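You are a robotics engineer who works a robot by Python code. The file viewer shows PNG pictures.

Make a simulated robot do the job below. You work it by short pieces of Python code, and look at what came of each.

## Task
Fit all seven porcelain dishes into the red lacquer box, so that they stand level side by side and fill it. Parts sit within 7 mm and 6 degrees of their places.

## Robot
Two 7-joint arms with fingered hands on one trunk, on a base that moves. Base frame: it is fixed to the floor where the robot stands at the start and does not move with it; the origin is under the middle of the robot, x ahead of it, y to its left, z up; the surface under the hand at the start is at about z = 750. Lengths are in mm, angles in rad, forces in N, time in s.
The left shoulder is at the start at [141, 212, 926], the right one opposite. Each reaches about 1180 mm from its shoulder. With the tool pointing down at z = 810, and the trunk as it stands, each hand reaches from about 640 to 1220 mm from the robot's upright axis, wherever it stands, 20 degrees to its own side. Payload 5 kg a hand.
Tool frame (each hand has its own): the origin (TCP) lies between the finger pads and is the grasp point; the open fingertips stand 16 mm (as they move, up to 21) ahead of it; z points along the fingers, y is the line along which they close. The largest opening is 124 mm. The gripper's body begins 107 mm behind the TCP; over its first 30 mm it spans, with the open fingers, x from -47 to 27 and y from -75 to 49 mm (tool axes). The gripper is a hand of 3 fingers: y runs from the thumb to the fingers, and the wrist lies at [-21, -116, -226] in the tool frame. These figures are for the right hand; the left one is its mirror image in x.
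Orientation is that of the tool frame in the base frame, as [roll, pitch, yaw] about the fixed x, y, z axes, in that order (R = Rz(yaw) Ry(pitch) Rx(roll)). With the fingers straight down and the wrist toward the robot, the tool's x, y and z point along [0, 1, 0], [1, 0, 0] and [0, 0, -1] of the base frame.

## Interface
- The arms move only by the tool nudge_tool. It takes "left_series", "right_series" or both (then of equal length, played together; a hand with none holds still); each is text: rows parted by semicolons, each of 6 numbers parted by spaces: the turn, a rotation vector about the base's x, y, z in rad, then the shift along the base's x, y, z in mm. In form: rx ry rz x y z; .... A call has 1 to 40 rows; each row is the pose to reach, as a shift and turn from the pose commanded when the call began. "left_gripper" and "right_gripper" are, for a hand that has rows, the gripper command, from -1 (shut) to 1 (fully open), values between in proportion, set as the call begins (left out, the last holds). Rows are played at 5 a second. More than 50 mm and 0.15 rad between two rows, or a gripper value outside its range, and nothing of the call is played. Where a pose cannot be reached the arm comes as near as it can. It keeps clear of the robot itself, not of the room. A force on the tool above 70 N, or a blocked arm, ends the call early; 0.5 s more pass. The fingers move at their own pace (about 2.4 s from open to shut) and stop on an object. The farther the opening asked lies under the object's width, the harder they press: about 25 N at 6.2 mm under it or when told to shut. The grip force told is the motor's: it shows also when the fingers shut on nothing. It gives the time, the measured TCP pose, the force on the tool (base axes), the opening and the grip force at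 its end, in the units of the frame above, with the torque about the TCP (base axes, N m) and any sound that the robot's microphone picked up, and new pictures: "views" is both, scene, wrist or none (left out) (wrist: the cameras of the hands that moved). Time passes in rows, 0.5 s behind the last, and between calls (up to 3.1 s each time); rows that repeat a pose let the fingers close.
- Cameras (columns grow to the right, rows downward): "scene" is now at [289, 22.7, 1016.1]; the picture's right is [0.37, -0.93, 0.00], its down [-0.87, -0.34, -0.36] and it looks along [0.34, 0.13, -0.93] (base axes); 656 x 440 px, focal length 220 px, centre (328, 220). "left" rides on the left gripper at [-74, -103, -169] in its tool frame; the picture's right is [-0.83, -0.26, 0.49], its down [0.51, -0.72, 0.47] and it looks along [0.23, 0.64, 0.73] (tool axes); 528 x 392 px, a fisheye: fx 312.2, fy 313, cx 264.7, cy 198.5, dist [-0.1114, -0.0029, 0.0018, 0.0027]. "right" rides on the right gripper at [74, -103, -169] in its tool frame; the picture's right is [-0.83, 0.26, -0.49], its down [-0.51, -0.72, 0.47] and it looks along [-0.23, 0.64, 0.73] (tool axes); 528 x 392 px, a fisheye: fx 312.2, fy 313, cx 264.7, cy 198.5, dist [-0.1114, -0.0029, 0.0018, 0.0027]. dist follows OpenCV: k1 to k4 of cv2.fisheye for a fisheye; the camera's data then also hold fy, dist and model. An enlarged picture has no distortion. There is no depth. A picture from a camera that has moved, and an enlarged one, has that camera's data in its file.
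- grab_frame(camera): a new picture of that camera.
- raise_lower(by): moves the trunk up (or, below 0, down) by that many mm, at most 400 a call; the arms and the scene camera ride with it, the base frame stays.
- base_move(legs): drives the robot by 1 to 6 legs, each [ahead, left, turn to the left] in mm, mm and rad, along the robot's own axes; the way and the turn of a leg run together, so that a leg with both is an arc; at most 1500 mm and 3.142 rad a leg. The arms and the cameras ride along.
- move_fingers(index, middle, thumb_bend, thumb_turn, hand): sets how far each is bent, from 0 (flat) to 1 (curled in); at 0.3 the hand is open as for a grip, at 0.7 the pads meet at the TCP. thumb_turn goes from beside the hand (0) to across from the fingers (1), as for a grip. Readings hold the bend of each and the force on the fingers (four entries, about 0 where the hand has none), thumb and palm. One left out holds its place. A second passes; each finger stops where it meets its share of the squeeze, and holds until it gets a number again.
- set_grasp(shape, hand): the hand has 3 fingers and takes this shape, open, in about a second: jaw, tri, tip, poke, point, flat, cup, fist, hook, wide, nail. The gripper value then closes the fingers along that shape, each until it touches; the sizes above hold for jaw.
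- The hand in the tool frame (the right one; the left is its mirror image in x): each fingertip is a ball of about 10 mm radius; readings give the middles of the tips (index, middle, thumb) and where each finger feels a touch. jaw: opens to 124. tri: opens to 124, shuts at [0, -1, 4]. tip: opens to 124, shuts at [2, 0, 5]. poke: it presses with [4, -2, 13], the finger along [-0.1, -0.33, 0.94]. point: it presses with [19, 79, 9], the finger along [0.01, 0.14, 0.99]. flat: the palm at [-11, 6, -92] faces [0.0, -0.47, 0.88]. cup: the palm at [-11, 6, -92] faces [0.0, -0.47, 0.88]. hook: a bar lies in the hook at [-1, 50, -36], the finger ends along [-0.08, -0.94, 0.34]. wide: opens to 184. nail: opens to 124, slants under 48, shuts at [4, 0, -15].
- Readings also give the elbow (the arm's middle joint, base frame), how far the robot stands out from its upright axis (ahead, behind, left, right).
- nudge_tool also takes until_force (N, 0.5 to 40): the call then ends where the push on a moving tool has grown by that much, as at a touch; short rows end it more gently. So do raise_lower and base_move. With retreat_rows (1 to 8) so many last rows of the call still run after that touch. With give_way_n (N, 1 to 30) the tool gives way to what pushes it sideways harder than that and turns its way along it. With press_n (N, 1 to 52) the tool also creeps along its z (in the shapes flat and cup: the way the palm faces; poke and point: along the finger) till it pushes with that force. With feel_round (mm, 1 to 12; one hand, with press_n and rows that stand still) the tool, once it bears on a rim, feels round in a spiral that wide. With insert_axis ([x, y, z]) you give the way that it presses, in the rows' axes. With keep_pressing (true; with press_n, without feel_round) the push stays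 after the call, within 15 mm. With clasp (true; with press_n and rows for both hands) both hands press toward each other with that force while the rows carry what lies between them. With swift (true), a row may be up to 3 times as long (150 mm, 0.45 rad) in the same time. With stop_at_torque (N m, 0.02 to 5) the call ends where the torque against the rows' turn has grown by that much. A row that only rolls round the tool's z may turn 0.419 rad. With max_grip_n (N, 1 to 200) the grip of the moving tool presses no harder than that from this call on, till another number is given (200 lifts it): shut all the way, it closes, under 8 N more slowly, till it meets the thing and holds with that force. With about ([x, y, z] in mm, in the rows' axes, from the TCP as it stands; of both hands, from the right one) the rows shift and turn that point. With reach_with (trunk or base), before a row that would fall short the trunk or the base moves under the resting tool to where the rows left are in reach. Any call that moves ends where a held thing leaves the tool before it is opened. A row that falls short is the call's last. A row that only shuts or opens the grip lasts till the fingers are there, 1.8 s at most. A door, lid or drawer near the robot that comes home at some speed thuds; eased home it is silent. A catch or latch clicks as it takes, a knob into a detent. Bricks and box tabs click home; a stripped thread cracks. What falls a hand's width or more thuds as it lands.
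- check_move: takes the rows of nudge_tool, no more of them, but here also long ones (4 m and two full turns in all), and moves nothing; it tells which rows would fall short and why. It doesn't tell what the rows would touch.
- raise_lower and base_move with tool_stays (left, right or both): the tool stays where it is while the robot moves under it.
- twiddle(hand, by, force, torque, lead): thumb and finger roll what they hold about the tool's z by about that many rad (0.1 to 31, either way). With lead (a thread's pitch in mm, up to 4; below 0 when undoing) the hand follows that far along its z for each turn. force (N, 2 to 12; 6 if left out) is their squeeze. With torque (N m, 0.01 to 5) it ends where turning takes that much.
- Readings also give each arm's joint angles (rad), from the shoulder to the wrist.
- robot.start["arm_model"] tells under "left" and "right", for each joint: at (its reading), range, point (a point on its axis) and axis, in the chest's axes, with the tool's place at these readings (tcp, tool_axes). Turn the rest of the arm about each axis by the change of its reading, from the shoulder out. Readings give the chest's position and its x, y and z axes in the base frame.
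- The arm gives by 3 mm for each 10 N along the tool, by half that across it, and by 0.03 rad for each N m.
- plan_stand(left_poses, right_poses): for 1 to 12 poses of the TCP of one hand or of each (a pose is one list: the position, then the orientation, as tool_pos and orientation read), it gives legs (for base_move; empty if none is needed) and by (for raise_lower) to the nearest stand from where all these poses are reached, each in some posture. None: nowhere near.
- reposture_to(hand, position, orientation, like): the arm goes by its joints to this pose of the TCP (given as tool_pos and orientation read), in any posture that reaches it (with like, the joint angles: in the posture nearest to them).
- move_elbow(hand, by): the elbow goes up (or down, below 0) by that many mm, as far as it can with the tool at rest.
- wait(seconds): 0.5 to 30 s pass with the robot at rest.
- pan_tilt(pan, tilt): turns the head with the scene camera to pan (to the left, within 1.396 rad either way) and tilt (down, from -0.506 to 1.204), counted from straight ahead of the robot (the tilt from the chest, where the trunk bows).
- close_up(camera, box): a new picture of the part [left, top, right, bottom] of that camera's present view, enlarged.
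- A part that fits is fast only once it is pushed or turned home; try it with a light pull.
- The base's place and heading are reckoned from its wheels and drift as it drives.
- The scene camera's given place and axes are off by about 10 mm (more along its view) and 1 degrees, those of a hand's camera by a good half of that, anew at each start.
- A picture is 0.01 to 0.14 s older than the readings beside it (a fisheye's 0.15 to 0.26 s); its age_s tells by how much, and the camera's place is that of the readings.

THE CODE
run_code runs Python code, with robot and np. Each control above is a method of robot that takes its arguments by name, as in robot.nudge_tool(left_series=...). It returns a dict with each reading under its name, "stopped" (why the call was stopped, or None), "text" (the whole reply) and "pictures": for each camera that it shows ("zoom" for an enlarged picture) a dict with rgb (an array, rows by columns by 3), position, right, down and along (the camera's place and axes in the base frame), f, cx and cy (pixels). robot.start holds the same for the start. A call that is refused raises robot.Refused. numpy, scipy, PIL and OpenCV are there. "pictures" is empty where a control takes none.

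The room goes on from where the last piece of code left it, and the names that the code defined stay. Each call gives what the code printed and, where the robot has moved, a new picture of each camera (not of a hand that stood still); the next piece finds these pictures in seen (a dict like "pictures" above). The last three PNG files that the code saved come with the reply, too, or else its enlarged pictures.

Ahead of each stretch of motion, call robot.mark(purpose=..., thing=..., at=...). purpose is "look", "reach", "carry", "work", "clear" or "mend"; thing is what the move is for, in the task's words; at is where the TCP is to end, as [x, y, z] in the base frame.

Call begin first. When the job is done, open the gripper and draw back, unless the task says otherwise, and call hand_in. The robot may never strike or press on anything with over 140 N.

Request:
begin()

```text
The code runs in /workdir/runs/start0.
t: 0.0
left_tool_pos: [575.3, 413.4, 1064.2]
left_orientation: [-3.141, 0.002, 1.57]
left_force: [-0.5, -1.3, -0.2]
left_moment: [0.01, 0.0, -0.02]
left_gripper_width: 123.9
left_gripper_force: 0.1
left_shape: jaw
left_bend: [0.3, 0.3, 0.3, 0.97]
left_finger forces: [0.1, 0.0, 0.1, 0.0, 0.0, 0.0]
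left_fingertips: [[-9.5, 71.2, 4.4], [15.2, 70.8, 5.1], [-0.3, -72.1, 1.7]]
left_joint angles: [2.238, 1.253, -0.461, 2.068, 1.559, -2.011, 0.689]
left_elbow: [309.6, 661.3, 939.6]
right_tool_pos: [824.7, -63.0, 1010.4]
right_orientation: [-3.141, -0.001, 1.571]
right_force: [0.4, 0.3, 0.1]
right_moment: [-0.01, 0.03, 0.01]
right_gripper_width: 123.7
right_gripper_force: 0.1
right_shape: jaw
right_bend: [0.3, 0.3, 0.3, 0.97]
right_finger forces: [0.1, 0.1, 0.1, 0.0, 0.0, 0.1]
right_fingertips: [[8.8, 71.0, 4.3], [-16.5, 72.0, 5.0], [0.5, -72.4, 1.0]]
right_joint angles: [2.47, 0.536, -1.058, 1.709, -1.991, 1.838, -2.142]
right_elbow: [562.0, -427.9, 997.3]
trunk travel left (down, up): [-125.0, 438.0]
robot x, y, heading: [4.0, 0.8, 0.001]
stands out: [920.0, 306.0, 753.0, 521.0]
chest position: [127.3, 0.1, 940.2]
chest axes: [[0.7178, 0.0, -0.6962], [0.0, 1.0, 0.0], [0.6962, 0.0, 0.7178]]
head pan, tilt: [0.379, 1.201]
at 0 s; pictures: scene, right, left
```

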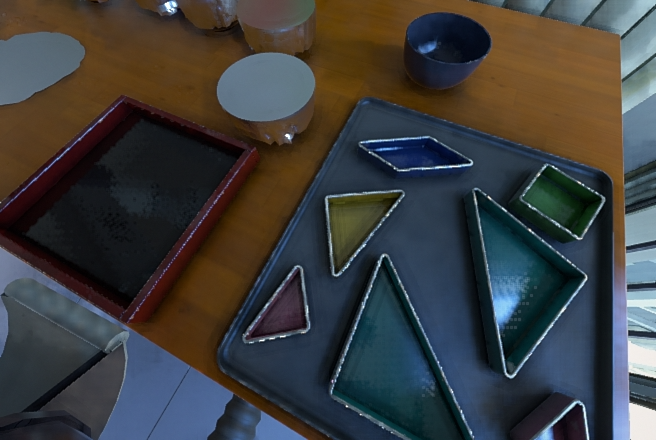

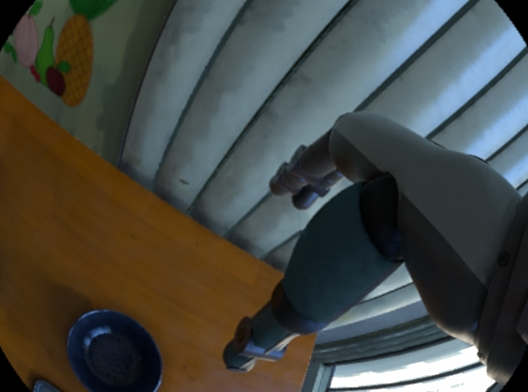

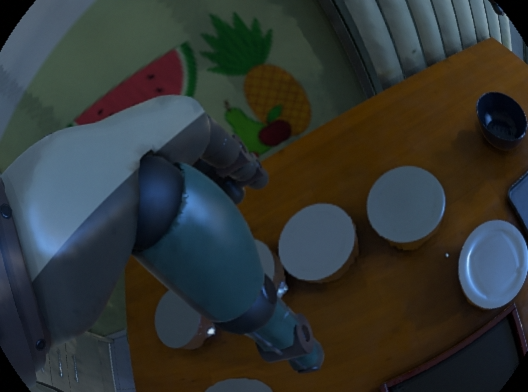

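```python
import json, cv2
from PIL import Image
print(robot.start.keys())
for k,v in robot.start['pictures'].items():
    print(k,{kk:(vv if kk!='rgb' else vv.shape) for kk,vv in v.items()})
print(robot.start['arm_model'])
print([m for m in dir(robot) if not m.startswith('_')])
im=robot.start['pictures']['scene']['rgb']
Image.fromarray(im).resize((1640,1100),Image.LANCZOS).save('s0.png')
```

```text
dict_keys(['stopped', 'text', 't', 'left_tool_pos', 'left_orientation', 'left_force', 'left_moment', 'left_gripper_width', 'left_gripper_force', 'left_shape', 'left_bend', 'left_finger forces', 'left_fingertips', 'left_joint angles', 'left_elbow', 'right_tool_pos', 'right_orientation', 'right_force', 'right_moment', 'right_gripper_width', 'right_gripper_force', 'right_shape', 'right_bend', 'right_finger forces', 'right_fingertips', 'right_joint angles', 'right_elbow', 'trunk travel left (down, up)', 'robot x, y, heading', 'stands out', 'chest position', 'chest axes', 'head pan, tilt', 'pictures', 'arm_model'])
scene {'position': array([ 289. ,   22.7, 1016.1]), 'right': array([ 0.3694, -0.9293,  0.    ]), 'down': array([-0.8661, -0.3443, -0.3624]), 'along': array([ 0.3367,  0.1339, -0.932 ]), 'f': 219.8, 'cx': 328.0, 'cy': 220.0, 'age_s': 0.091, 'rgb': (440, 656, 3)}
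right {'position': array([ 721.9,   10.1, 1179.4]), 'right': array([ 0.2621, -0.8294,  0.4933]), 'down': array([-0.7205, -0.5083, -0.4718]), 'along': array([ 0.642 , -0.2318, -0.7308]), 'f': 312.2, 'cx': 264.7, 'cy': 198.5, 'fy': 313.0, 'dist': array([-0.1114, -0.0029,  0.0018,  0.0027]), 'model': 'fisheye', 'age_s': 0.252, 'rgb': (392, 528, 3)}
left {'position': array([ 474. ,  339.2, 1233.8]), 'right': array([-0.2619, -0.8295, -0.4933]), 'down': array([-0.7217,  0.5077, -0.4706]), 'along': array([ 0.6408,  0.2327, -0.7316]), 'f': 312.2, 'cx': 264.7, 'cy': 198.5, 'fy': 313.0, 'dist': array([-0.1114, -0.0029,  0.0018,  0.0027]), 'model': 'fisheye', 'age_s': 0.181, 'rgb': (392, 528, 3)}
{'left': {'at': [2.23716, 1.25245, -0.46059, 2.06769, 1.55788, -2.0101, 0.68871], 'range': [[-1.15192, 2.96706], [-0.40143, 2.56563], [-2.56563, 2.56563], [0.03491, 2.51327], [-2.86234, 2.86234], [-2.00713, 2.00713], [-3.00197, 3.00197]], 'point': [[20.0, 127.9, 0.0], [20.0, 211.7, 0.0], [55.3, 348.0, 27.8], [129.7, 661.1, 127.2], [89.6, 607.4, 256.7], [-4.2, 434.8, 483.8], [50.2, 434.7, 475.3]], 'axis': [[0.0, -1.0, 0.0], [-0.6181, 0.0, 0.7861], [-0.246, -0.9498, -0.1934], [0.9436, -0.2803, 0.1764], [0.3122, 0.5751, -0.7562], [-0.0983, -0.7721, -0.6278], [-0.988, 0.0001, 0.1545]], 'slides': [False, False, False, False, False, False, False], 'tcp': [235.9, 413.4, 402.4], 'tool_axes': [[0.0001, 1.0, -0.0001], [0.718, 0.0, 0.696], [0.696, -0.0002, -0.718]]}, 'right': {'at': [2.46894, 0.53547, -1.05715, 1.70903, -1.99107, 1.83748, -2.14082], 'range': [[-1.15192, 2.96706], [-0.40143, 2.56563], [-2.56563, 2.56563], [0.03491, 2.51327], [-2.86234, 2.86234], [-2.00713, 2.00713], [-3.00197, 3.00197]], 'point': [[20.0, -128.0, 0.0], [20.0, -211.7, 0.0], [96.9, -285.0, 96.5], [272.5, -428.9, 345.3],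 [265.6, -328.6, 450.8], [211.4, -84.7, 617.4], [265.8, -84.7, 609.0]], 'axis': [[0.0, -1.0, 0.0], [0.7821, 0.0, -0.6231], [0.5359, -0.5103, 0.6726], [-0.8374, -0.4226, 0.3466], [-0.1803, 0.8122, 0.5548], [-0.1294, 0.5396, -0.8319], [0.9881, -0.0001, -0.1537]], 'slides': [False, False, False, False, False, False, False], 'tcp': [451.6, -63.4, 536.3], 'tool_axes': [[0.0001, 1.0, -0.0001], [0.7174, 0.0001, 0.6966], [0.6966, -0.0001, -0.7174]]}}
['Refused', 'start']
at 0 s; pictures: s0.png
```

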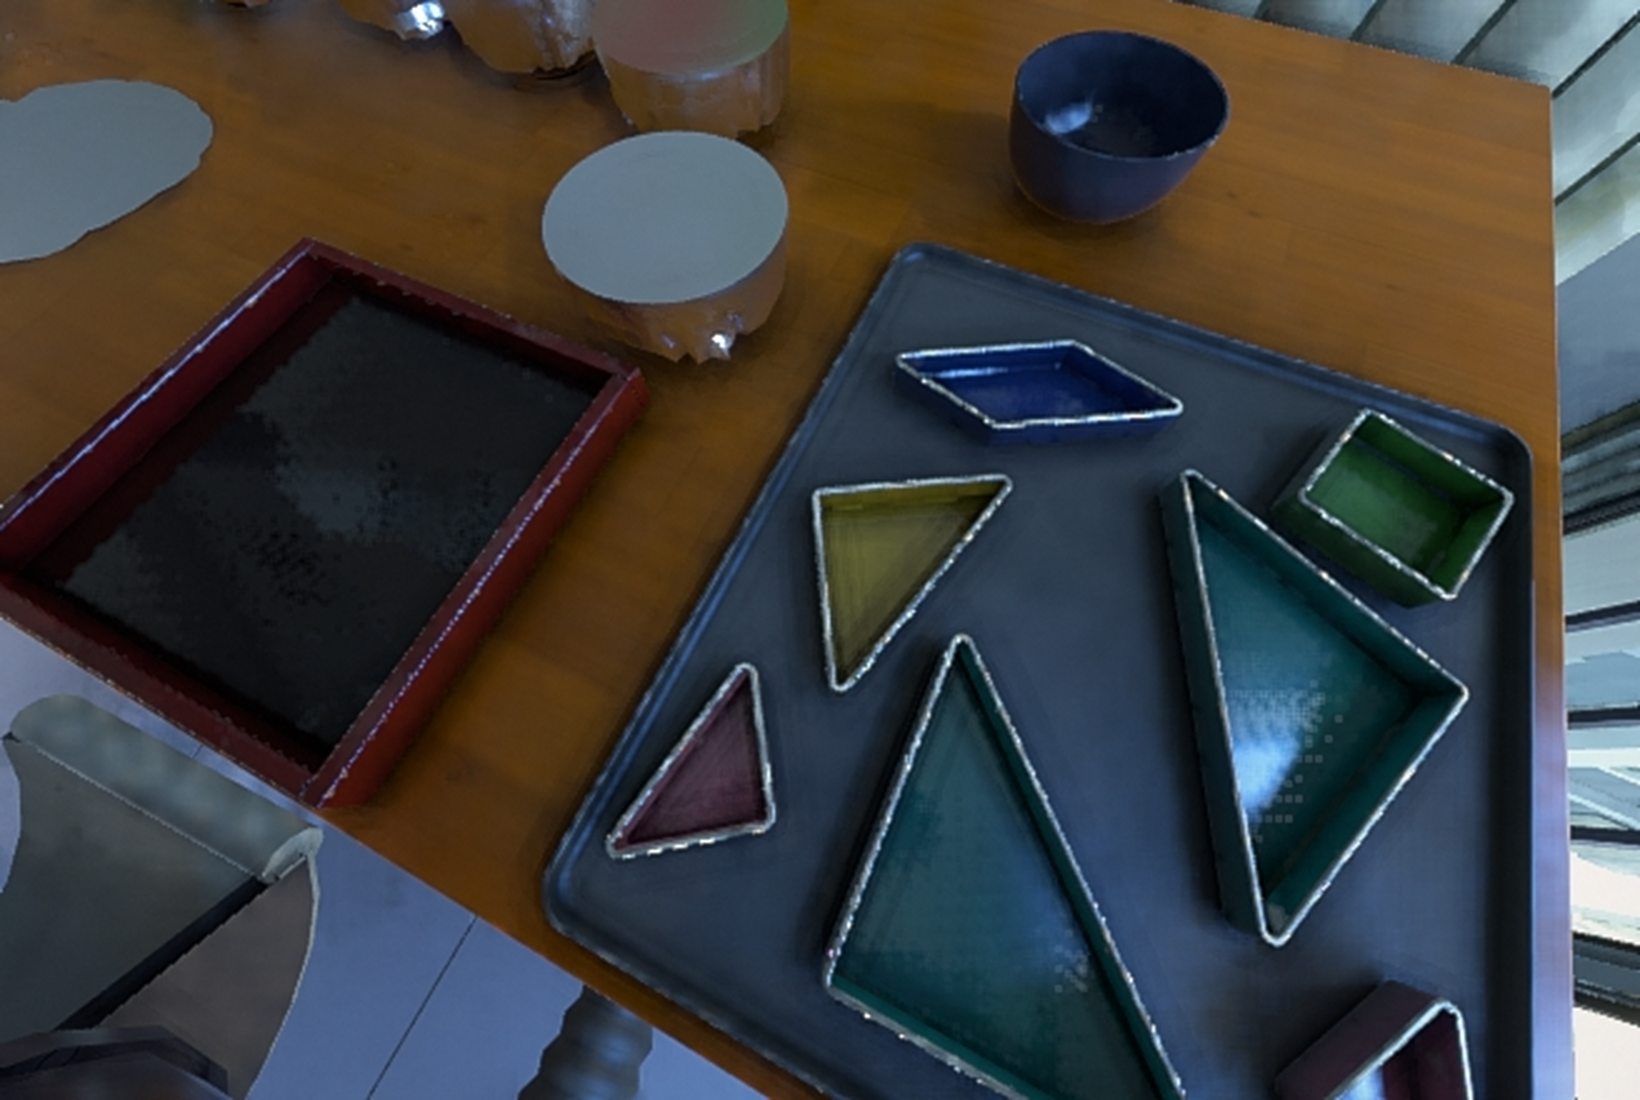

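```python
def ray(p,u,v):
    if p.get('model')=='fisheye':
        K=np.array([[p['f'],0,p['cx']],[0,p['fy'],p['cy']],[0,0,1]])
        x,y=cv2.fisheye.undistortPoints(np.array([[[u,v]]],float),K,np.array(p['dist'],float))[0,0]
    else:
        x=(u-p['cx'])/p['f']; y=(v-p['cy'])/p.get('fy',p['f'])
    return p['along']+x*p['right']+y*p['down']
def onz(p,u,v,z):
    d=ray(p,u,v); return p['position']+d*(z-p['position'][2])/d[2]
S0=robot.start['pictures']['scene']
for n,(u,v) in dict(b1=(123,96),b2=(256,148),b3=(126,322),b4=(-5,222),t1=(363,97),t2=(612,175),t3=(217,362),tabc=(621,35),tabe=(200,372),tabe2=(0,247)).items():
    print(n,onz(S0,u,v,750).round(),onz(S0,u,v,780).round())
r=robot.close_up(camera='scene',box=[0,80,280,340])
print(r.keys()); z=r['pictures']['zoom']; print({kk:(vv if kk!='rgb' else vv.shape) for kk,vv in z.items()}); print(r['text'])
Z0box=z
r=robot.close_up(camera='scene',box=[230,120,500,350]); Z0a=r['pictures']['zoom']
r=robot.close_up(camera='scene',box=[420,140,656,440]); Z0b=r['pictures']['zoom']
```

```text
b1 [465. 460. 750.] [445. 410. 780.]
b2 [452. 203. 750.] [434. 183. 780.]
b3 [191. 223. 750.] [202. 200. 780.]
b4 [223. 460. 750.] [231. 411. 780.]
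t1 [610.  88. 750.] [574.  81. 780.]
t2 [ 597. -286.  750.] [ 562. -252.  780.]
t3 [196. 110. 750.] [206. 100. 780.]
tabc [ 950. -323.  750.] [ 876. -284.  780.]
tabe [182. 121. 750.] [194. 110. 780.]
tabe2 [202. 426. 750.] [211. 380. 780.]
dict_keys(['stopped', 'text', '1.69 times; it has an f, cx and cy of its own', 'pictures'])
{'position': array([ 289. ,   22.7, 1016.1]), 'right': array([ 0.3694, -0.9293,  0.    ]), 'down': array([-0.8661, -0.3443, -0.3624]), 'along': array([ 0.3367,  0.1339, -0.932 ]), 'f': 372.0, 'cx': 555.1, 'cy': 236.9, 'age_s': 0.091, 'rgb': (440, 656, 3)}
1.69 times; it has an f, cx and cy of its own
at 0 s; pictures: 002_zoom.png, 003_zoom.png, 004_zoom.png
```

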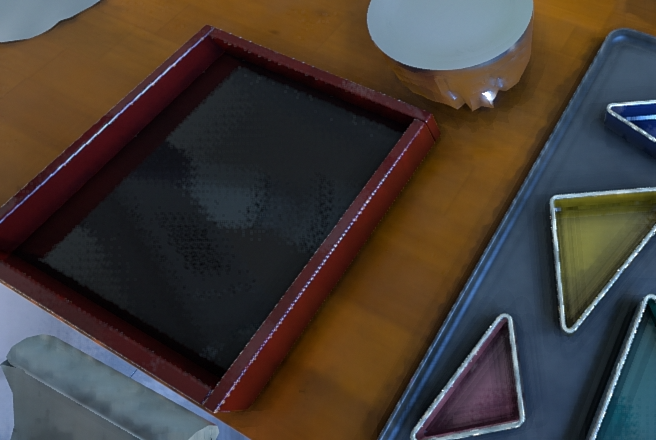

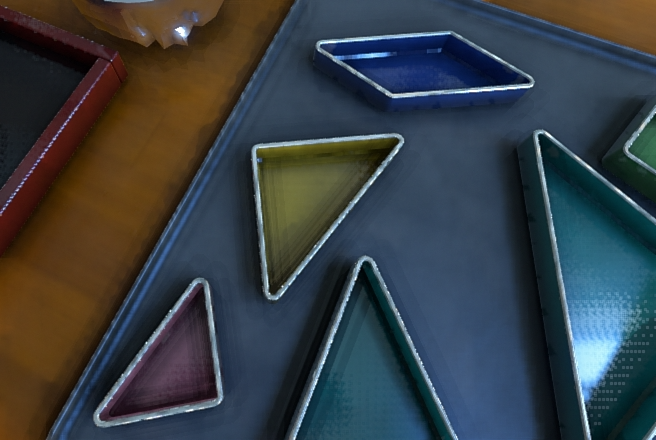

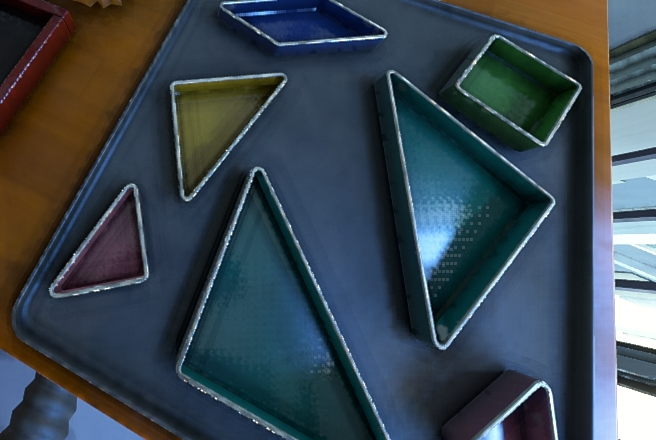

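```python
def mosaic(cam='scene',n=4):
    W,H=(656,440)
    out=np.zeros((H*n,W*n,3),np.uint8); p0=None
    for i in range(n):
        for j in range(n):
            z=robot.close_up(camera=cam,box=[W*j/n,H*i/n,W*(j+1)/n,H*(i+1)/n])['pictures']['zoom']
            if p0 is None: p0=dict(z)
            if (i,j) in((0,0),(n-1,n-1)): print(z['f'],z['cx'],z['cy'],z['rgb'].shape)
            out[H*i:H*(i+1),W*j:W*(j+1)]=z['rgb']
    p0['rgb']=out
    return p0
M0=mosaic()
def proj(p,X):
    X=np.asarray(X,float); d=X-p['position']
    x=d@p['right']; y=d@p['down']; z=d@p['along']
    if p.get('model')=='fisheye':
        a=x/z;b=y/z; r=np.hypot(x,y); th=np.arctan2(r,z); k=p['dist']
        td=th*(1+k[0]*th**2+k[1]*th**4+k[2]*th**6+k[3]*th**8)
        return np.stack([p['cx']+p['f']*td*x/np.maximum(r,1e-9),p['cy']+p['fy']*td*y/np.maximum(r,1e-9)],-1)
    return np.stack([p['cx']+p['f']*x/z,p['cy']+p.get('fy',p['f'])*y/z],-1)
def ortho(p,z,xr,yr,s=2.0):
    # image up = +x, left = +y
    xs=np.arange(xr[1],xr[0],-1/s); ys=np.arange(yr[1],yr[0],-1/s)
    X,Y=np.meshgrid(xs,ys,indexing='ij')
    uv=proj(p,np.stack([X,Y,np.full_like(X,z)],-1)).astype(np.float32)
    return cv2.remap(p['rgb'],uv[...,0]-0.5,uv[...,1]-0.5,cv2.INTER_LINEAR)
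def gam(im,g=0.65): return (255*(im/255.)**g).astype(np.uint8)
Image.fromarray(gam(M0['rgb'])).save('m0.png')
Image.fromarray(gam(ortho(M0,780,(130,680),(-330,480)))).save('o0.png')
```

```text
879.3 1312.0 880.0 (440, 656, 3)
879.3 -656.0 -440.0 (440, 656, 3)
at 0 s; pictures: o0.png
```

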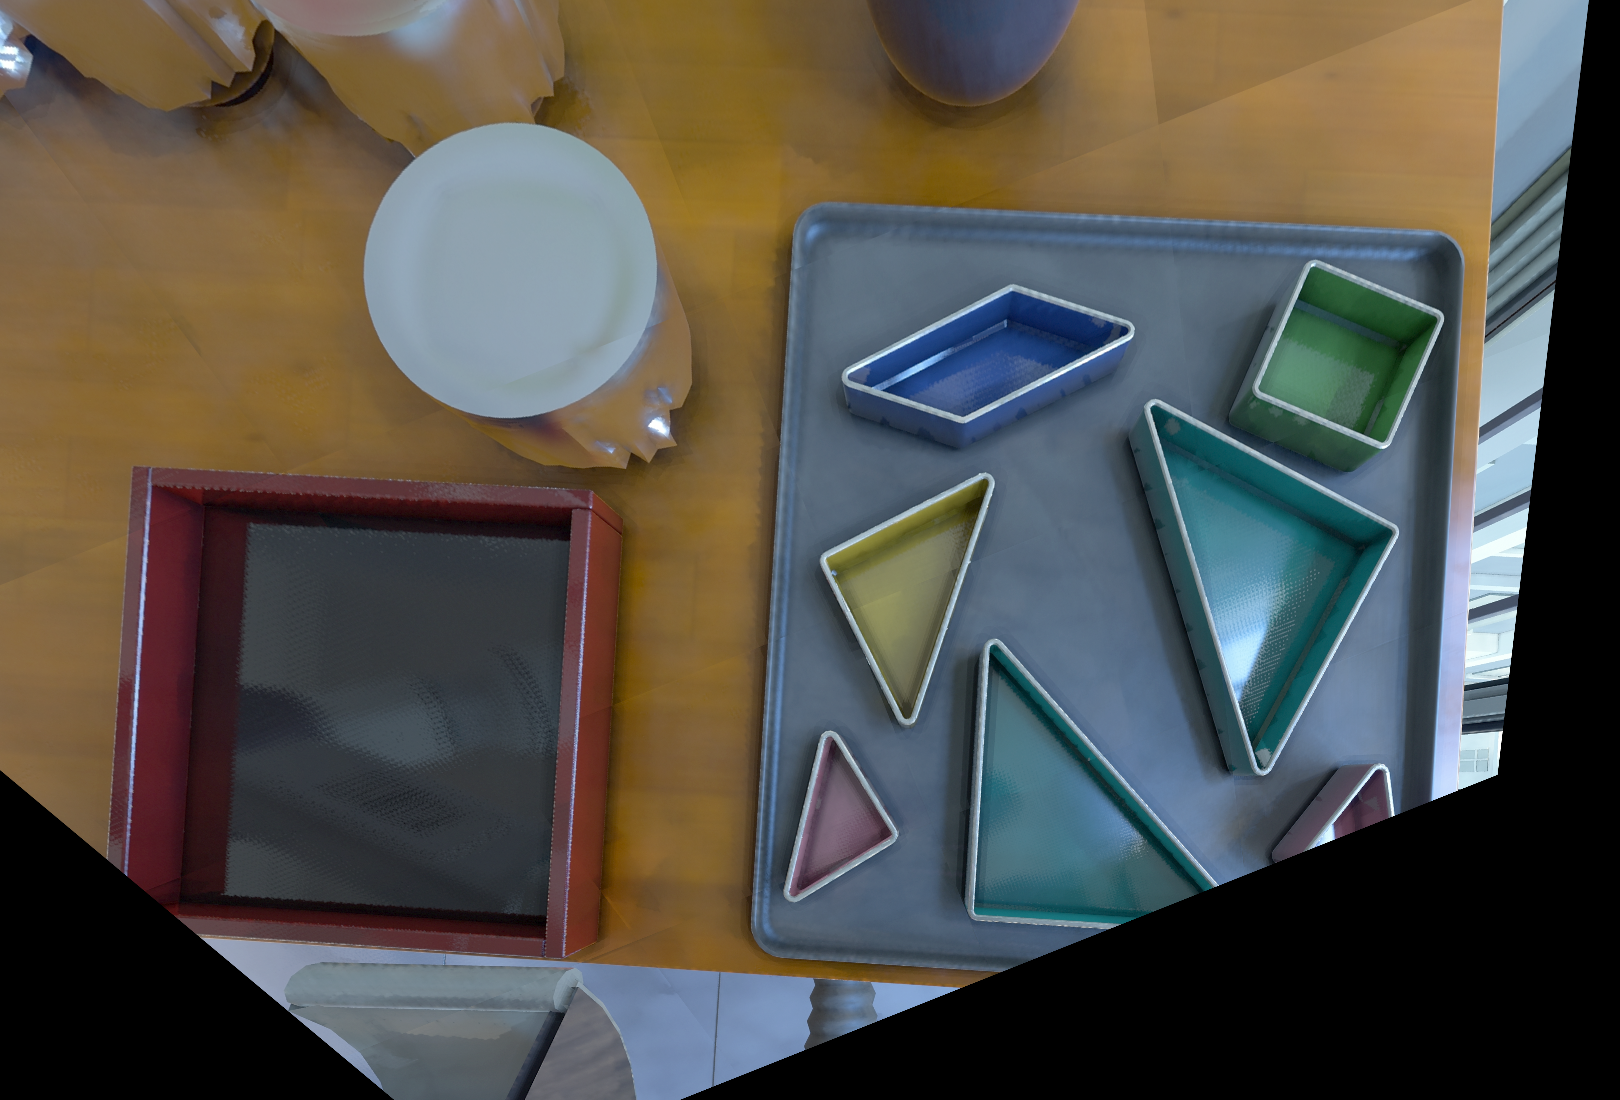

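```python
from scipy.spatial.transform import Rotation as Rot
def Rdown(psi):
    # tool z down, tool y at heading psi (0 = +x of base)
    y=np.array([np.cos(psi),np.sin(psi),0]); z=np.array([0,0,-1.]); x=np.cross(y,z)
    return np.stack([x,y,z],1)
def eul(R): return Rot.from_matrix(R).as_euler('xyz').tolist()
def pose(p,psi): return [float(a) for a in p]+eul(Rdown(psi))
print(eul(Rdown(0)))
pts=[(500,-10,775),(500,-190,775),(380,30,775),(400,-150,775),(260,60,775),(260,-60,775),(260,-200,775),(260,240,775),(400,360,775),(260,360,775)]
for hand in('left','right'):
  for ps in (0,0.8,-0.8,1.57,-1.57):
    try:
        r=robot.plan_stand(**{hand+'_poses':[pose(p,ps) for p in pts]})
        print(hand,ps,r['text'])
    except robot.Refused as e: print(hand,ps,'ref',e)
r=robot.close_up(camera='right',box=[200,90,500,392])
r=robot.close_up(camera='left',box=[100,80,380,392])
```

```text
[3.141592653589793, 0.0, 1.5707963267948966]
left 0 legs: []
by: 400.0
left 0.8 legs: [[-75.0, 0.0, 0.0]]
by: 400.0
left -0.8 legs: []
by: 400.0
left 1.57 legs: [[-225.0, -75.0, 0.0]]
by: 100.0
left -1.57 legs: []
by: 400.0
right 0 legs: []
by: 400.0
right 0.8 legs: []
by: 400.0
right -0.8 legs: [[0.0, 75.0, 0.0]]
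by: 400.0
right 1.57 legs: []
by: 400.0
right -1.57 legs: [[-225.0, 150.0, 0.0]]
by: 100.0
at 0 s; pictures: scene, 031_zoom.png, 032_zoom.png
```

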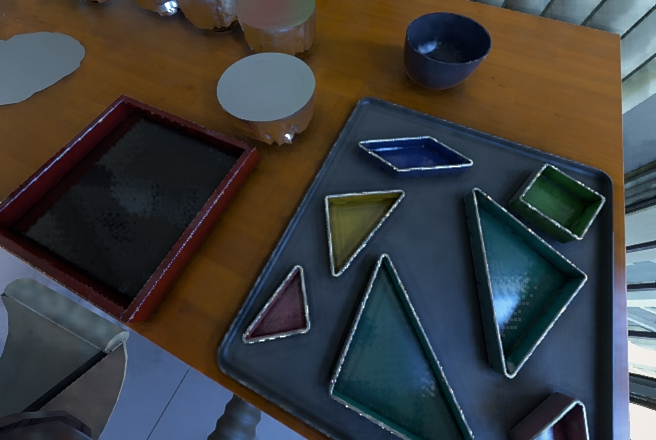

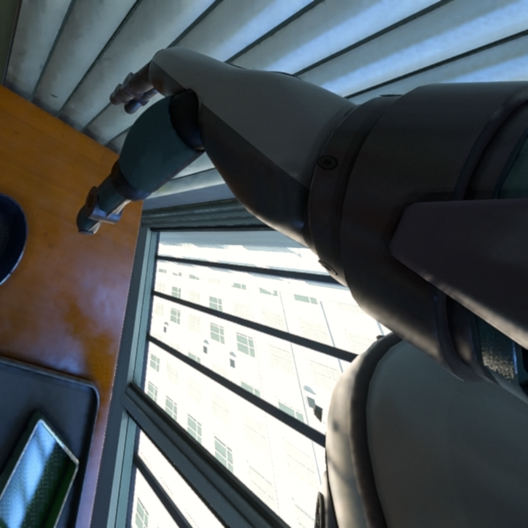

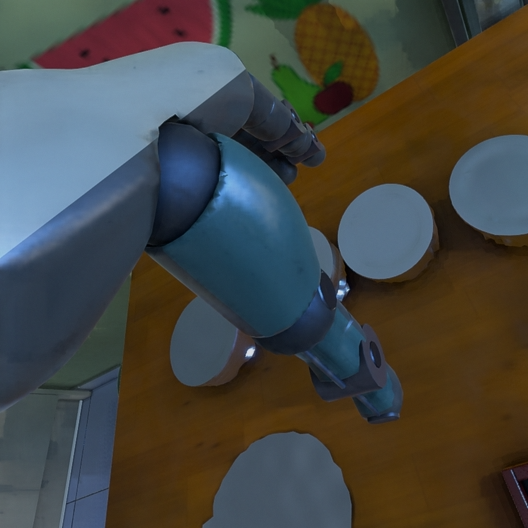

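```python
robot.mark(purpose='reach',thing='porcelain dishes',at=[575,413,1064])
r=robot.raise_lower(by=400,tool_stays='left')
print(r['text']); last=r
```

```text
t: 6.7
left_tool_pos: [575.0, 413.5, 1063.7]
left_orientation: [-3.14, 0.002, 1.57]
left_force: [-0.6, 0.1, 1.0]
left_moment: [-0.01, 0.02, 0.04]
left_gripper_width: 123.9
left_gripper_force: 0.1
left_shape: jaw
left_bend: [0.3, 0.3, 0.3, 0.97]
left_finger forces: [0.1, 0.0, 0.1, 0.0, 0.0, 0.1]
left_fingertips: [[-9.5, 71.2, 4.4], [16.3, 72.6, 5.8], [-0.3, -72.1, 1.7]]
left_joint angles: [1.262, 1.504, -1.094, 2.199, 1.021, -1.033, 0.831]
left_elbow: [98.5, 687.8, 1318.6]
right_tool_pos: [823.7, -62.4, 1409.0]
right_orientation: [-3.139, -0.001, 1.571]
right_force: [0.1, 0.3, -0.4]
right_moment: [0.02, -0.01, 0.03]
right_gripper_width: 123.8
right_gripper_force: 0.1
right_shape: jaw
right_bend: [0.3, 0.3, 0.3, 0.97]
right_finger forces: [0.1, 0.1, 0.0, 0.0, 0.0, 0.0]
right_fingertips: [[8.8, 71.0, 4.3], [-16.5, 72.0, 5.0], [0.5, -72.4, 1.0]]
right_joint angles: [2.096, 0.487, -1.321, 1.415, -1.918, 1.574, -2.255]
right_elbow: [457.9, -405.0, 1461.0]
trunk travel left (down, up): [-525.0, 38.0]
robot x, y, heading: [4.0, 0.8, 0.001]
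stands out: [920.0, 260.0, 770.0, 495.0]
chest position: [16.0, 1.0, 1346.2]
chest axes: [[0.9638, 0.0, -0.2667], [0.0, 1.0, -0.0002], [0.2667, 0.0002, 0.9638]]
head pan, tilt: [0.379, 1.201]
at 7 s; pictures: scene, right
```

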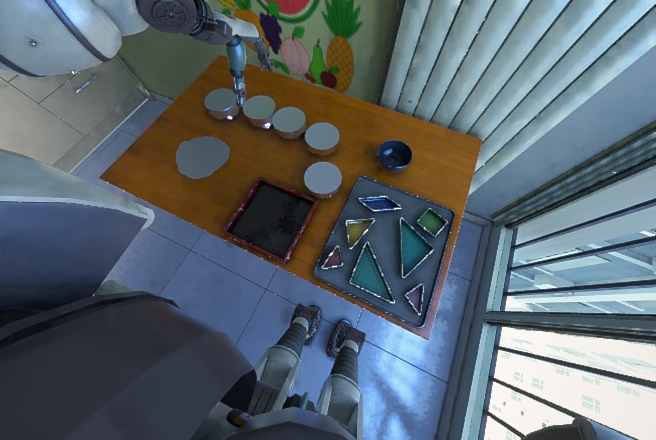

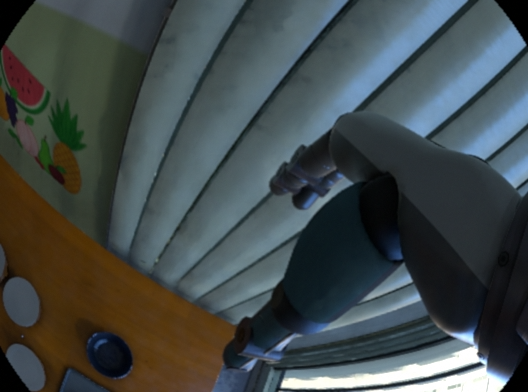

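```python
def mosaic2(x0,y0,nx,ny,k=6,cam='scene'):
    W,H=656,440; w,h=W/k,H/k
    tiles=[]
    for i in range(ny):
        for j in range(nx):
            z=robot.close_up(camera=cam,box=[x0+w*j,y0+h*i,x0+w*(j+1),y0+h*(i+1)])['pictures']['zoom']; tiles.append(z)
    p0=dict(tiles[0]); out=np.zeros((H*ny+4,W*nx+4,3),np.uint8)
    for z in tiles:
        ox=p0['cx']-z['cx']; oy=p0['cy']-z['cy']
        assert abs(z['f']-p0['f'])<0.5 and abs(ox-round(ox))<0.25 and abs(oy-round(oy))<0.25,(z['f'],p0['f'],ox,oy)
        out[round(oy):round(oy)+H,round(ox):round(ox)+W]=z['rgb']
    p0['rgb']=out; return p0
M1=mosaic2(160,125,3,3)
print({k:v for k,v in M1.items() if k!='rgb'})
Image.fromarray(gam(M1['rgb'])).save('m1.png')
Image.fromarray(gam(ortho(M1,780,(130,680),(-330,480)))).save('o1.png')
```

```text
Traceback (most recent call last):
  File "code6", line 14, in <module>
    M1=mosaic2(160,125,3,3)
  File "code6", line 11, in mosaic2
    assert abs(z['f']-p0['f'])<0.5 and abs(ox-round(ox))<0.25 and abs(oy-round(oy))<0.25,(z['f'],p0['f'],ox,oy)
           ^^^^^^^^^^^^^^^^^^^^^^^^^^^^^^^^^^^^^^^^^^^^^^^^^^^^^^^^^^^^^^^^^^^^^^^^^^^^^
AssertionError: (1318.2, 1319.4, 656.3, 0.3000000000000682)
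at 7 s; pictures: 042_zoom.png, 043_zoom.png, 044_zoom.png
```

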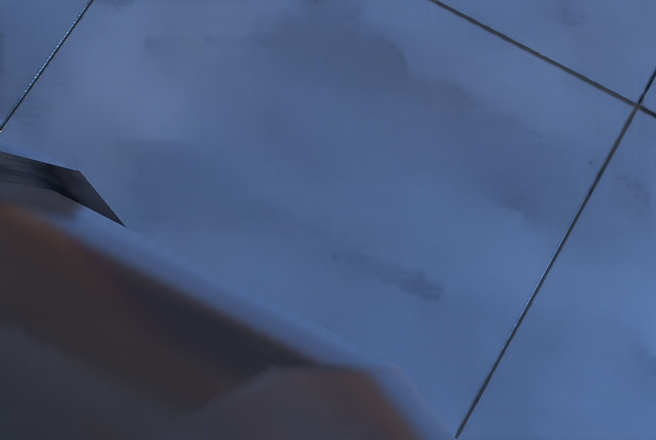

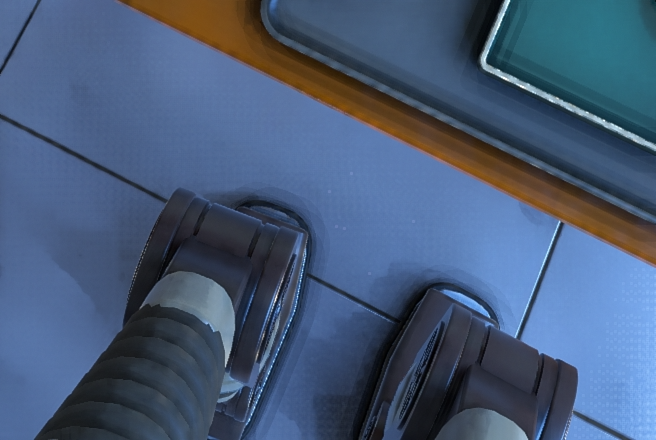

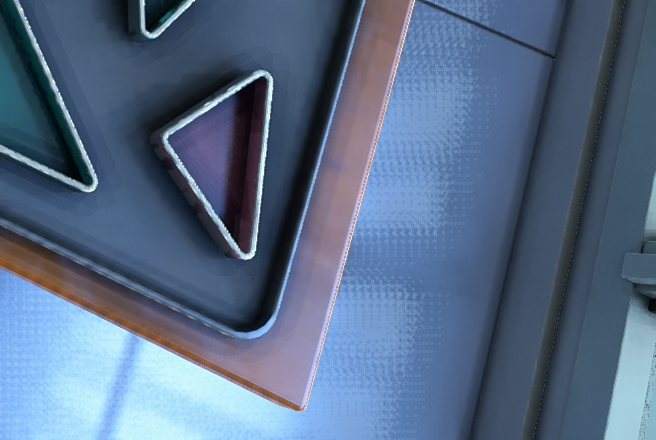

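```python
def mosaic2(x0,y0,nx,ny,cam='scene'):
    W,H=656,440; w,h=110,74
    tiles=[]
    for i in range(ny):
        for j in range(nx):
            z=robot.close_up(camera=cam,box=[x0+(w-2)*j,y0+(h-2)*i,x0+(w-2)*j+w,y0+(h-2)*i+h])['pictures']['zoom']; tiles.append(z)
    p0=dict(tiles[0]); out=np.zeros((H*ny,W*nx,3),np.uint8)
    for z in tiles:
        s=p0['f']/z['f']
        A=np.array([[s,0,(p0['cx']-0.5)-s*(z['cx']-0.5)],[0,s,(p0['cy']-0.5)-s*(z['cy']-0.5)]])
        wv=cv2.warpAffine(z['rgb'],A,(W*nx,H*ny),flags=cv2.INTER_CUBIC,borderMode=cv2.BORDER_REPLICATE)
        m=cv2.warpAffine(np.ones((H,W),np.uint8),A,(W*nx,H*ny),flags=cv2.INTER_NEAREST)>0
        out[m]=wv[m]
    p0['rgb']=out; return p0
M1=mosaic2(160,125,3,3)
print({k:v for k,v in M1.items() if k!='rgb'})
Image.fromarray(gam(M1['rgb'])).save('m1.png')
Image.fromarray(gam(ortho(M1,780,(130,680),(-330,480)))).save('o1.png')
```

```text
{'position': array([ 134.1,   22.9, 1464.4]), 'right': array([ 3.695e-01, -9.292e-01,  1.000e-04]), 'down': array([-0.8661, -0.3444, -0.3622]), 'along': array([ 0.3367,  0.1337, -0.9321]), 'f': 1307.1, 'cx': 999.9, 'cy': 564.9, 'age_s': 0.095}
at 7 s; pictures: m1.png, o1.png
```

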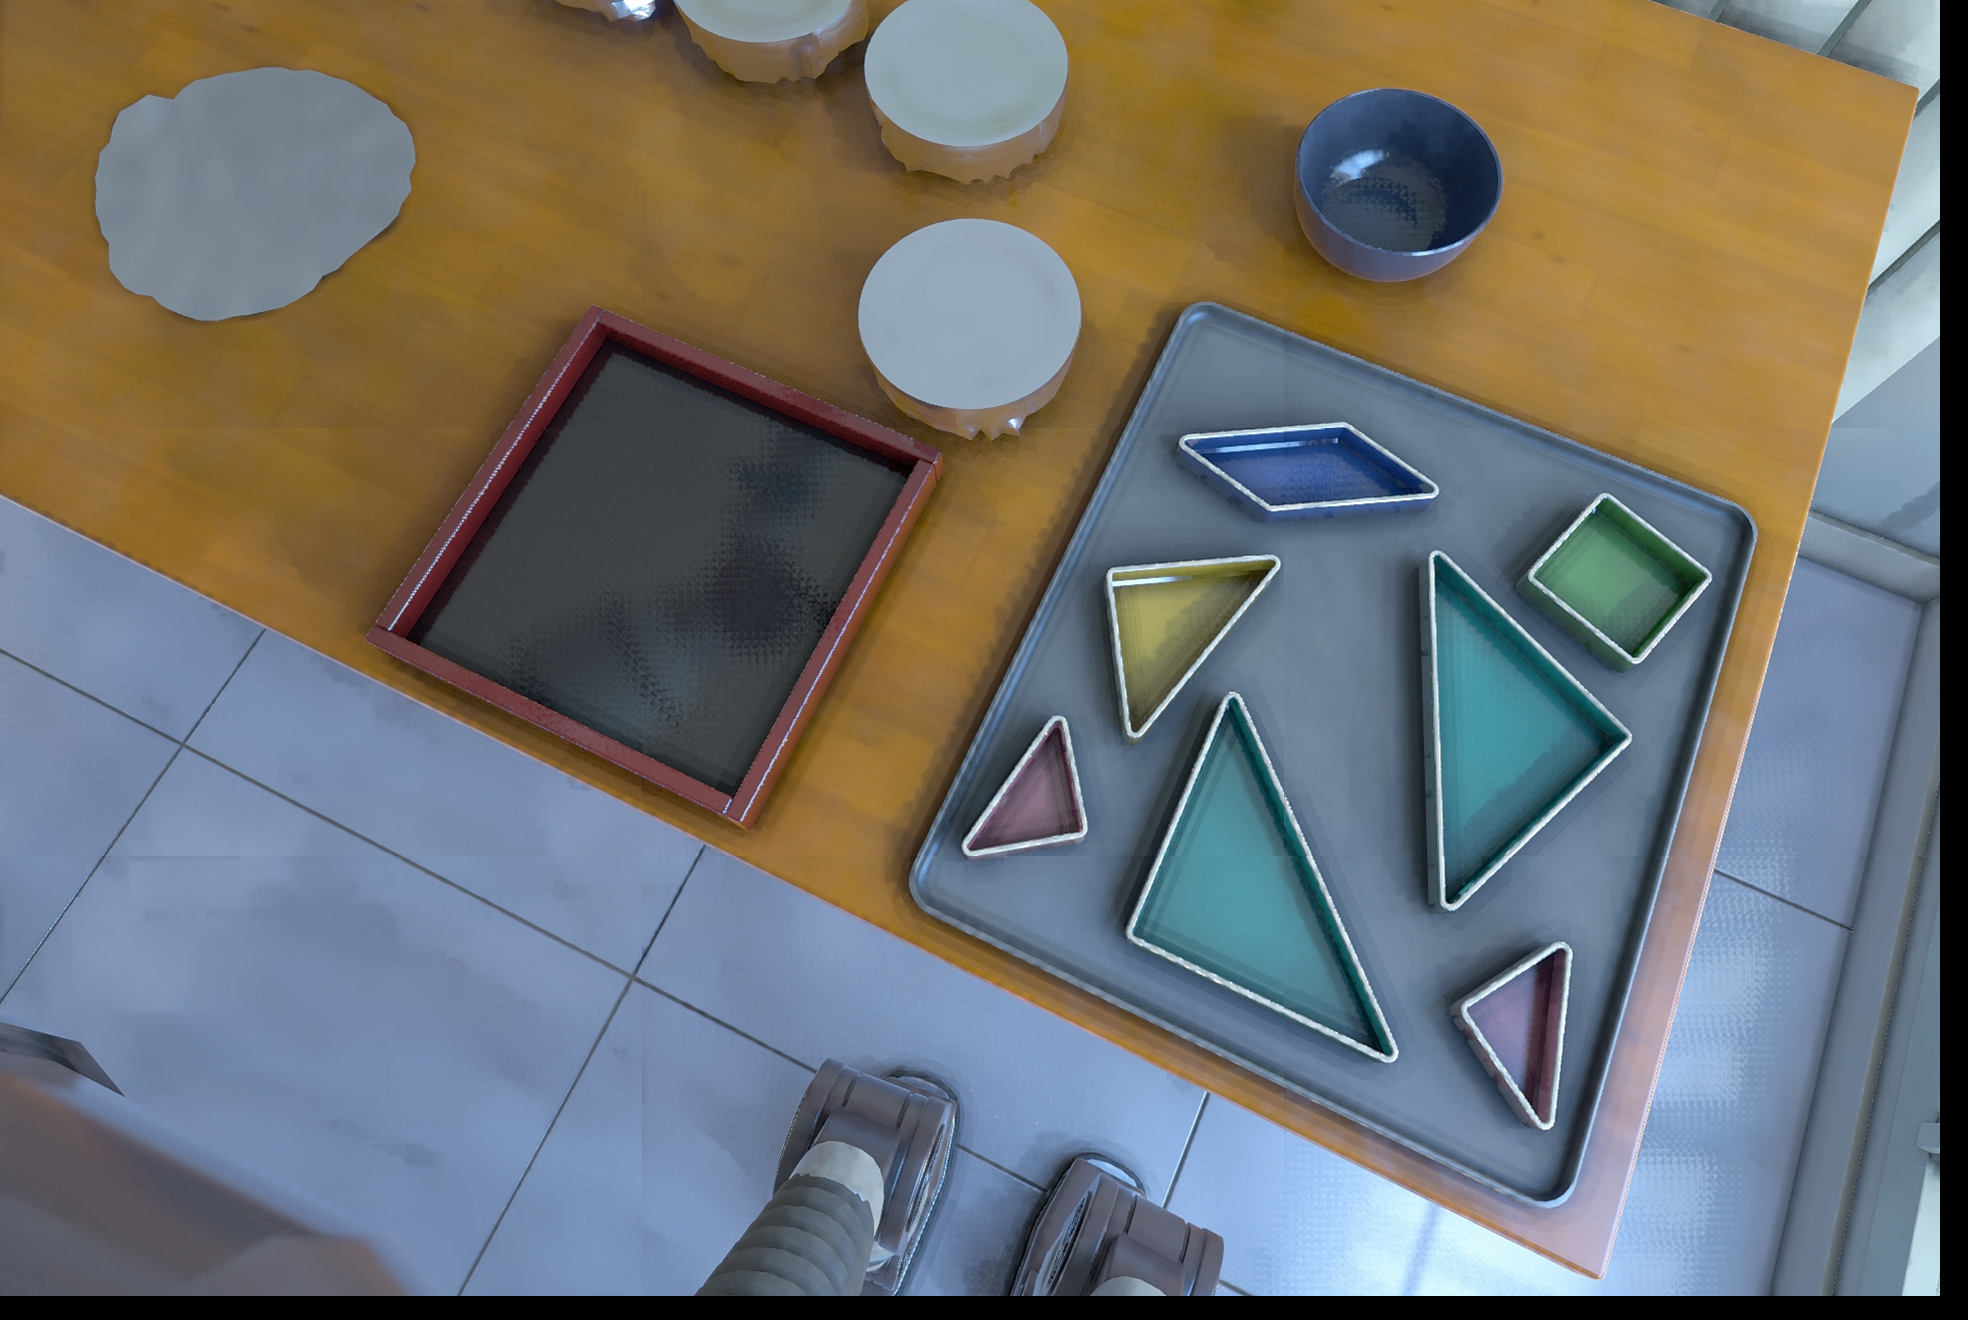

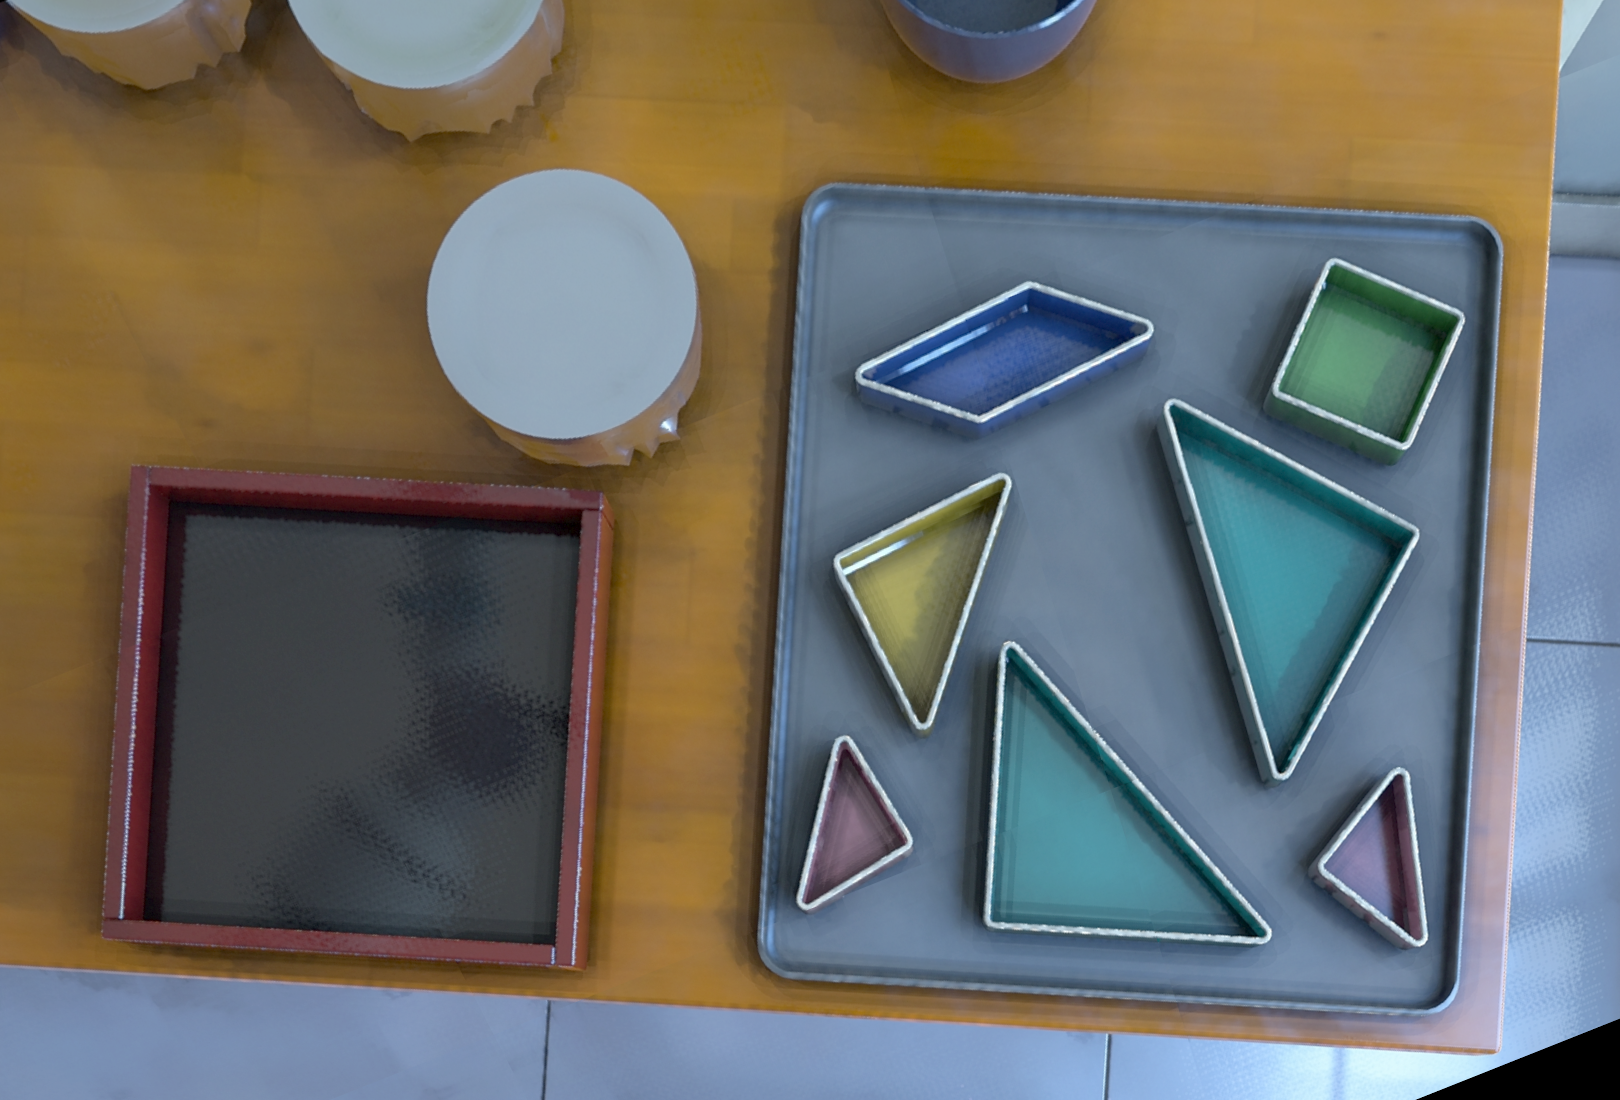

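```python
from scipy.optimize import least_squares
from scipy.ndimage import map_coordinates, gaussian_filter1d
def o2w(c,r): return np.array([680-r/2,480-c/2])
init={'P':[(850,378),(1030,285),(1160,326),(980,420)],'Q':[(1330,260),(1464,315),(1408,448),(1272,392)],
'M':[(836,560),(1012,468),(925,738)],'A':[(1418,532),(1166,395),(1280,786)],'B':[(987,926),(1005,636),(1278,943)],
'S1':[(912,845),(842,731),(799,915)],'S2':[(1314,872),(1404,762),(1426,954)]}
def area(P): return 0.5*np.sum(P[:,0]*np.roll(P[:,1],-1)-P[:,1]*np.roll(P[:,0],-1))
poly={}
for k,v in init.items():
    P=np.array([o2w(*q) for q in v])
    if area(P)<0: P=np.vstack([P[:1],P[:0:-1]])
    poly[k]=P
def samp(img,uv): return map_coordinates(img,[uv[...,1]-0.5,uv[...,0]-0.5],order=1,cval=np.nan)
def ridge(p,P,z,w=6,trim=10,step=3,img=None):
    if img is None: img=p['rgb'].min(2).astype(float)
    out=[]
    for e in range(len(P)):
        a,b=P[e],P[(e+1)%len(P)]; L=np.linalg.norm(b-a); t=(b-a)/L; n=np.array([t[1],-t[0]])
        for s in np.arange(trim,L-trim,step):
            o=np.arange(-w,w+.01,0.1)
            pr=0
            for ds in(-1,-.5,0,.5,1):
                X=np.c_[a+t*(s+ds)+o[:,None]*n,np.full(len(o),z)]
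                pr=pr+samp(img,proj(p,X))/5
            if np.isnan(pr).any(): continue
            i=np.argmax(gaussian_filter1d(pr,10)); 
            if i<15 or i>len(o)-16: continue
            pk=pr[max(0,i-8):i+9].mean(); bl=pr[:i].min(); br=pr[i:].min()
            if pk-max(bl,br)<25: continue
            l=i
            while l>0 and pr[l]>(pk+bl)/2: l-=1
            h=i
            while h<len(o)-1 and pr[h]>(pk+br)/2: h+=1
            c=(o[l]+o[h])/2; wd=o[h]-o[l]
            if wd>6.5 or wd<1.5: continue
            uv=proj(p,np.r_[a+t*s+c*n,z]); out.append((e,uv[0],uv[1],wd))
    return np.array(out)
def back(p,uv,z):
    uv=np.asarray(uv,float).reshape(-1,2)
    if p.get('model')=='fisheye':
        K=np.array([[p['f'],0,p['cx']],[0,p['fy'],p['cy']],[0,0,1]])
        xy=cv2.fisheye.undistortPoints(uv[None].copy(),K,np.array(p['dist'],float))[0]
    else: xy=(uv-[p['cx'],p['cy']])/p['f']
    d=p['along']+xy[:,:1]*p['right']+xy[:,1:]*p['down']
    return p['position']+d*((z-p['position'][2])/d[:,2:])
def fitlines(p,obs,z,n):
    Ls=[]
    for e in range(n):
        X=back(p,obs[obs[:,0]==e][:,1:3],z)[:,:2]
        vx,vy,x0,y0=cv2.fitLine(X.astype(np.float32),cv2.DIST_HUBER,0.3,0.01,0.01).ravel(); Ls.append((np.array([x0,y0]),np.array([vx,vy])))
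    P=[]
    for e in range(n):
        (a,u),(b,v)=Ls[e-1],Ls[e]; s=np.linalg.solve(np.c_[u,-v],b-a); P.append(a+s[0]*u)
    return np.array(P,float)
OBS={}
for k in poly:
    for it in range(2):
        o=ridge(M1,poly[k],780); poly[k]=fitlines(M1,o,780,len(poly[k]))
    OBS[('M1',k)]=o
    P=poly[k]; E=np.roll(P,-1,0)-P
    print(k,P.round(1).tolist(),np.linalg.norm(E,axis=1).round(1),np.degrees(np.arctan2(E[:,1],E[:,0])).round(1),'w',np.median(o[:,3]).round(2))
init0={'P':[(838,379),(1012,286),(1141,327),(965,420)],'Q':[(1311,262),(1443,315),(1388,447),(1254,392)],
'M':[(822,558),(995,468),(908,730)],'A':[(1398,530),(1147,396),(1263,782)],'B':[(970,918),(990,634),(1252,932)],
'S1':[(897,835),(828,725),(786,906)]}
poly0={}
for k,v in init0.items():
    P=np.array([o2w(*q) for q in v])
    if area(P)<0: P=np.vstack([P[:1],P[:0:-1]])
    for it in range(2):
        o=ridge(M0,P,780); P=fitlines(M0,o,780,len(P))
    OBS[('M0',k)]=o; poly0[k]=P;E=np.roll(P,-1,0)-P
    print(k,P.round(1).tolist(),np.linalg.norm(E,axis=1).round(1),np.degrees(np.arctan2(E[:,1],E[:,0])).round(1),'w',np.median(o[:,3]).round(2))
```

```text
P [[492.2, 56.6], [470.4, -9.7], [516.6, -102.0], [538.2, -34.5]] [ 69.8 103.2  70.9 102.1] [-108.2  -63.4   72.2  116.8] w 3.2
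Q [[550.9, -185.4], [484.4, -156.3], [455.9, -223.2], [522.8, -252.2]] [72.6 72.7 72.9 72.5] [ 156.4 -113.1  -23.4   67.2] w 2.9
M [[400.6, 63.1], [311.0, 18.2], [446.2, -27.0]] [100.2 142.5 101. ] [-153.3  -18.5  116.9] w 3.0
A [[414.5, -229.6], [483.7, -100.5], [285.7, -159.7]] [146.4 206.7 146.5] [  61.8 -163.4  -28.5] w 2.7
B [[217.9, -13.4], [209.4, -159.7], [363.7, -22.1]] [146.5 206.8 146.1] [-93.3  41.7 176.6] w 2.8
S1 [[258.5, 23.6], [317.0, 59.7], [222.4, 82.3]] [68.7 97.3 68.9] [ 31.6 166.6 -58.4] w 3.05
S2 [[246.4, -179.0], [203.6, -233.7], [300.9, -222.3]] [69.5 98.  69.6] [-128.     6.7  141.5] w 2.6
P [[491.1, 63.7], [469.9, -1.4], [515.6, -92.2], [536.7, -25.9]] [ 68.4 101.7  69.6 100.5] [-108.   -63.3   72.3  117. ] w 3.2
Q [[549.9, -175.4], [484.1, -146.5], [456.2, -213.1], [522.2, -241.9]] [71.9 72.2 72.  72.1] [ 156.3 -112.8  -23.6   67.4] w 3.05
M [[401.3, 70.1], [313.7, 25.9], [446.1, -18.5]] [ 98.1 139.7  99.4] [-153.2  -18.5  116.8] w 3.1
A [[415.2, -219.6], [483.2, -90.9], [288.3, -150.2]] [145.6 203.7 144.6] [  62.1 -163.1  -28.7] w 2.9
B [[221.5, -5.0], [212.3, -150.5], [365.1, -13.7]] [145.8 205.1 143.8] [-93.6  41.8 176.5] w 2.9
S1 [[261.8, 31.4], [319.3, 66.7], [226.9, 88.8]] [67.5 95.  67.1] [ 31.6 166.6 -58.7] w 3.3
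at 7 s; pictures: none, as the robot has not moved
```

```python
def crops(p,pts,h=70,k=3,g=0.5):
    out=[]
    for X in pts:
        u,v=proj(p,X) if len(X)==3 else X
        u=int(u);v=int(v)
        pad=cv2.copyMakeBorder(p['rgb'],400,400,400,400,cv2.BORDER_CONSTANT)
        c=gam(pad[v+400-h:v+400+h,u+400-h:u+400+h],g); c=cv2.resize(c,None,fx=k,fy=k,interpolation=cv2.INTER_CUBIC)
        cv2.putText(c,f'{u-h},{v-h}',(4,16),0,0.5,(255,255,0),1); out.append(c)
    return np.hstack(out)
bc=[(436,404,775),(424,188,775),(208,202,775),(220,420,775)]
Image.fromarray(np.vstack([crops(M1,bc,50,4),crops(M0,bc,100,2)])).save('c.png')
```

```text
at 7 s; pictures: c.png
```

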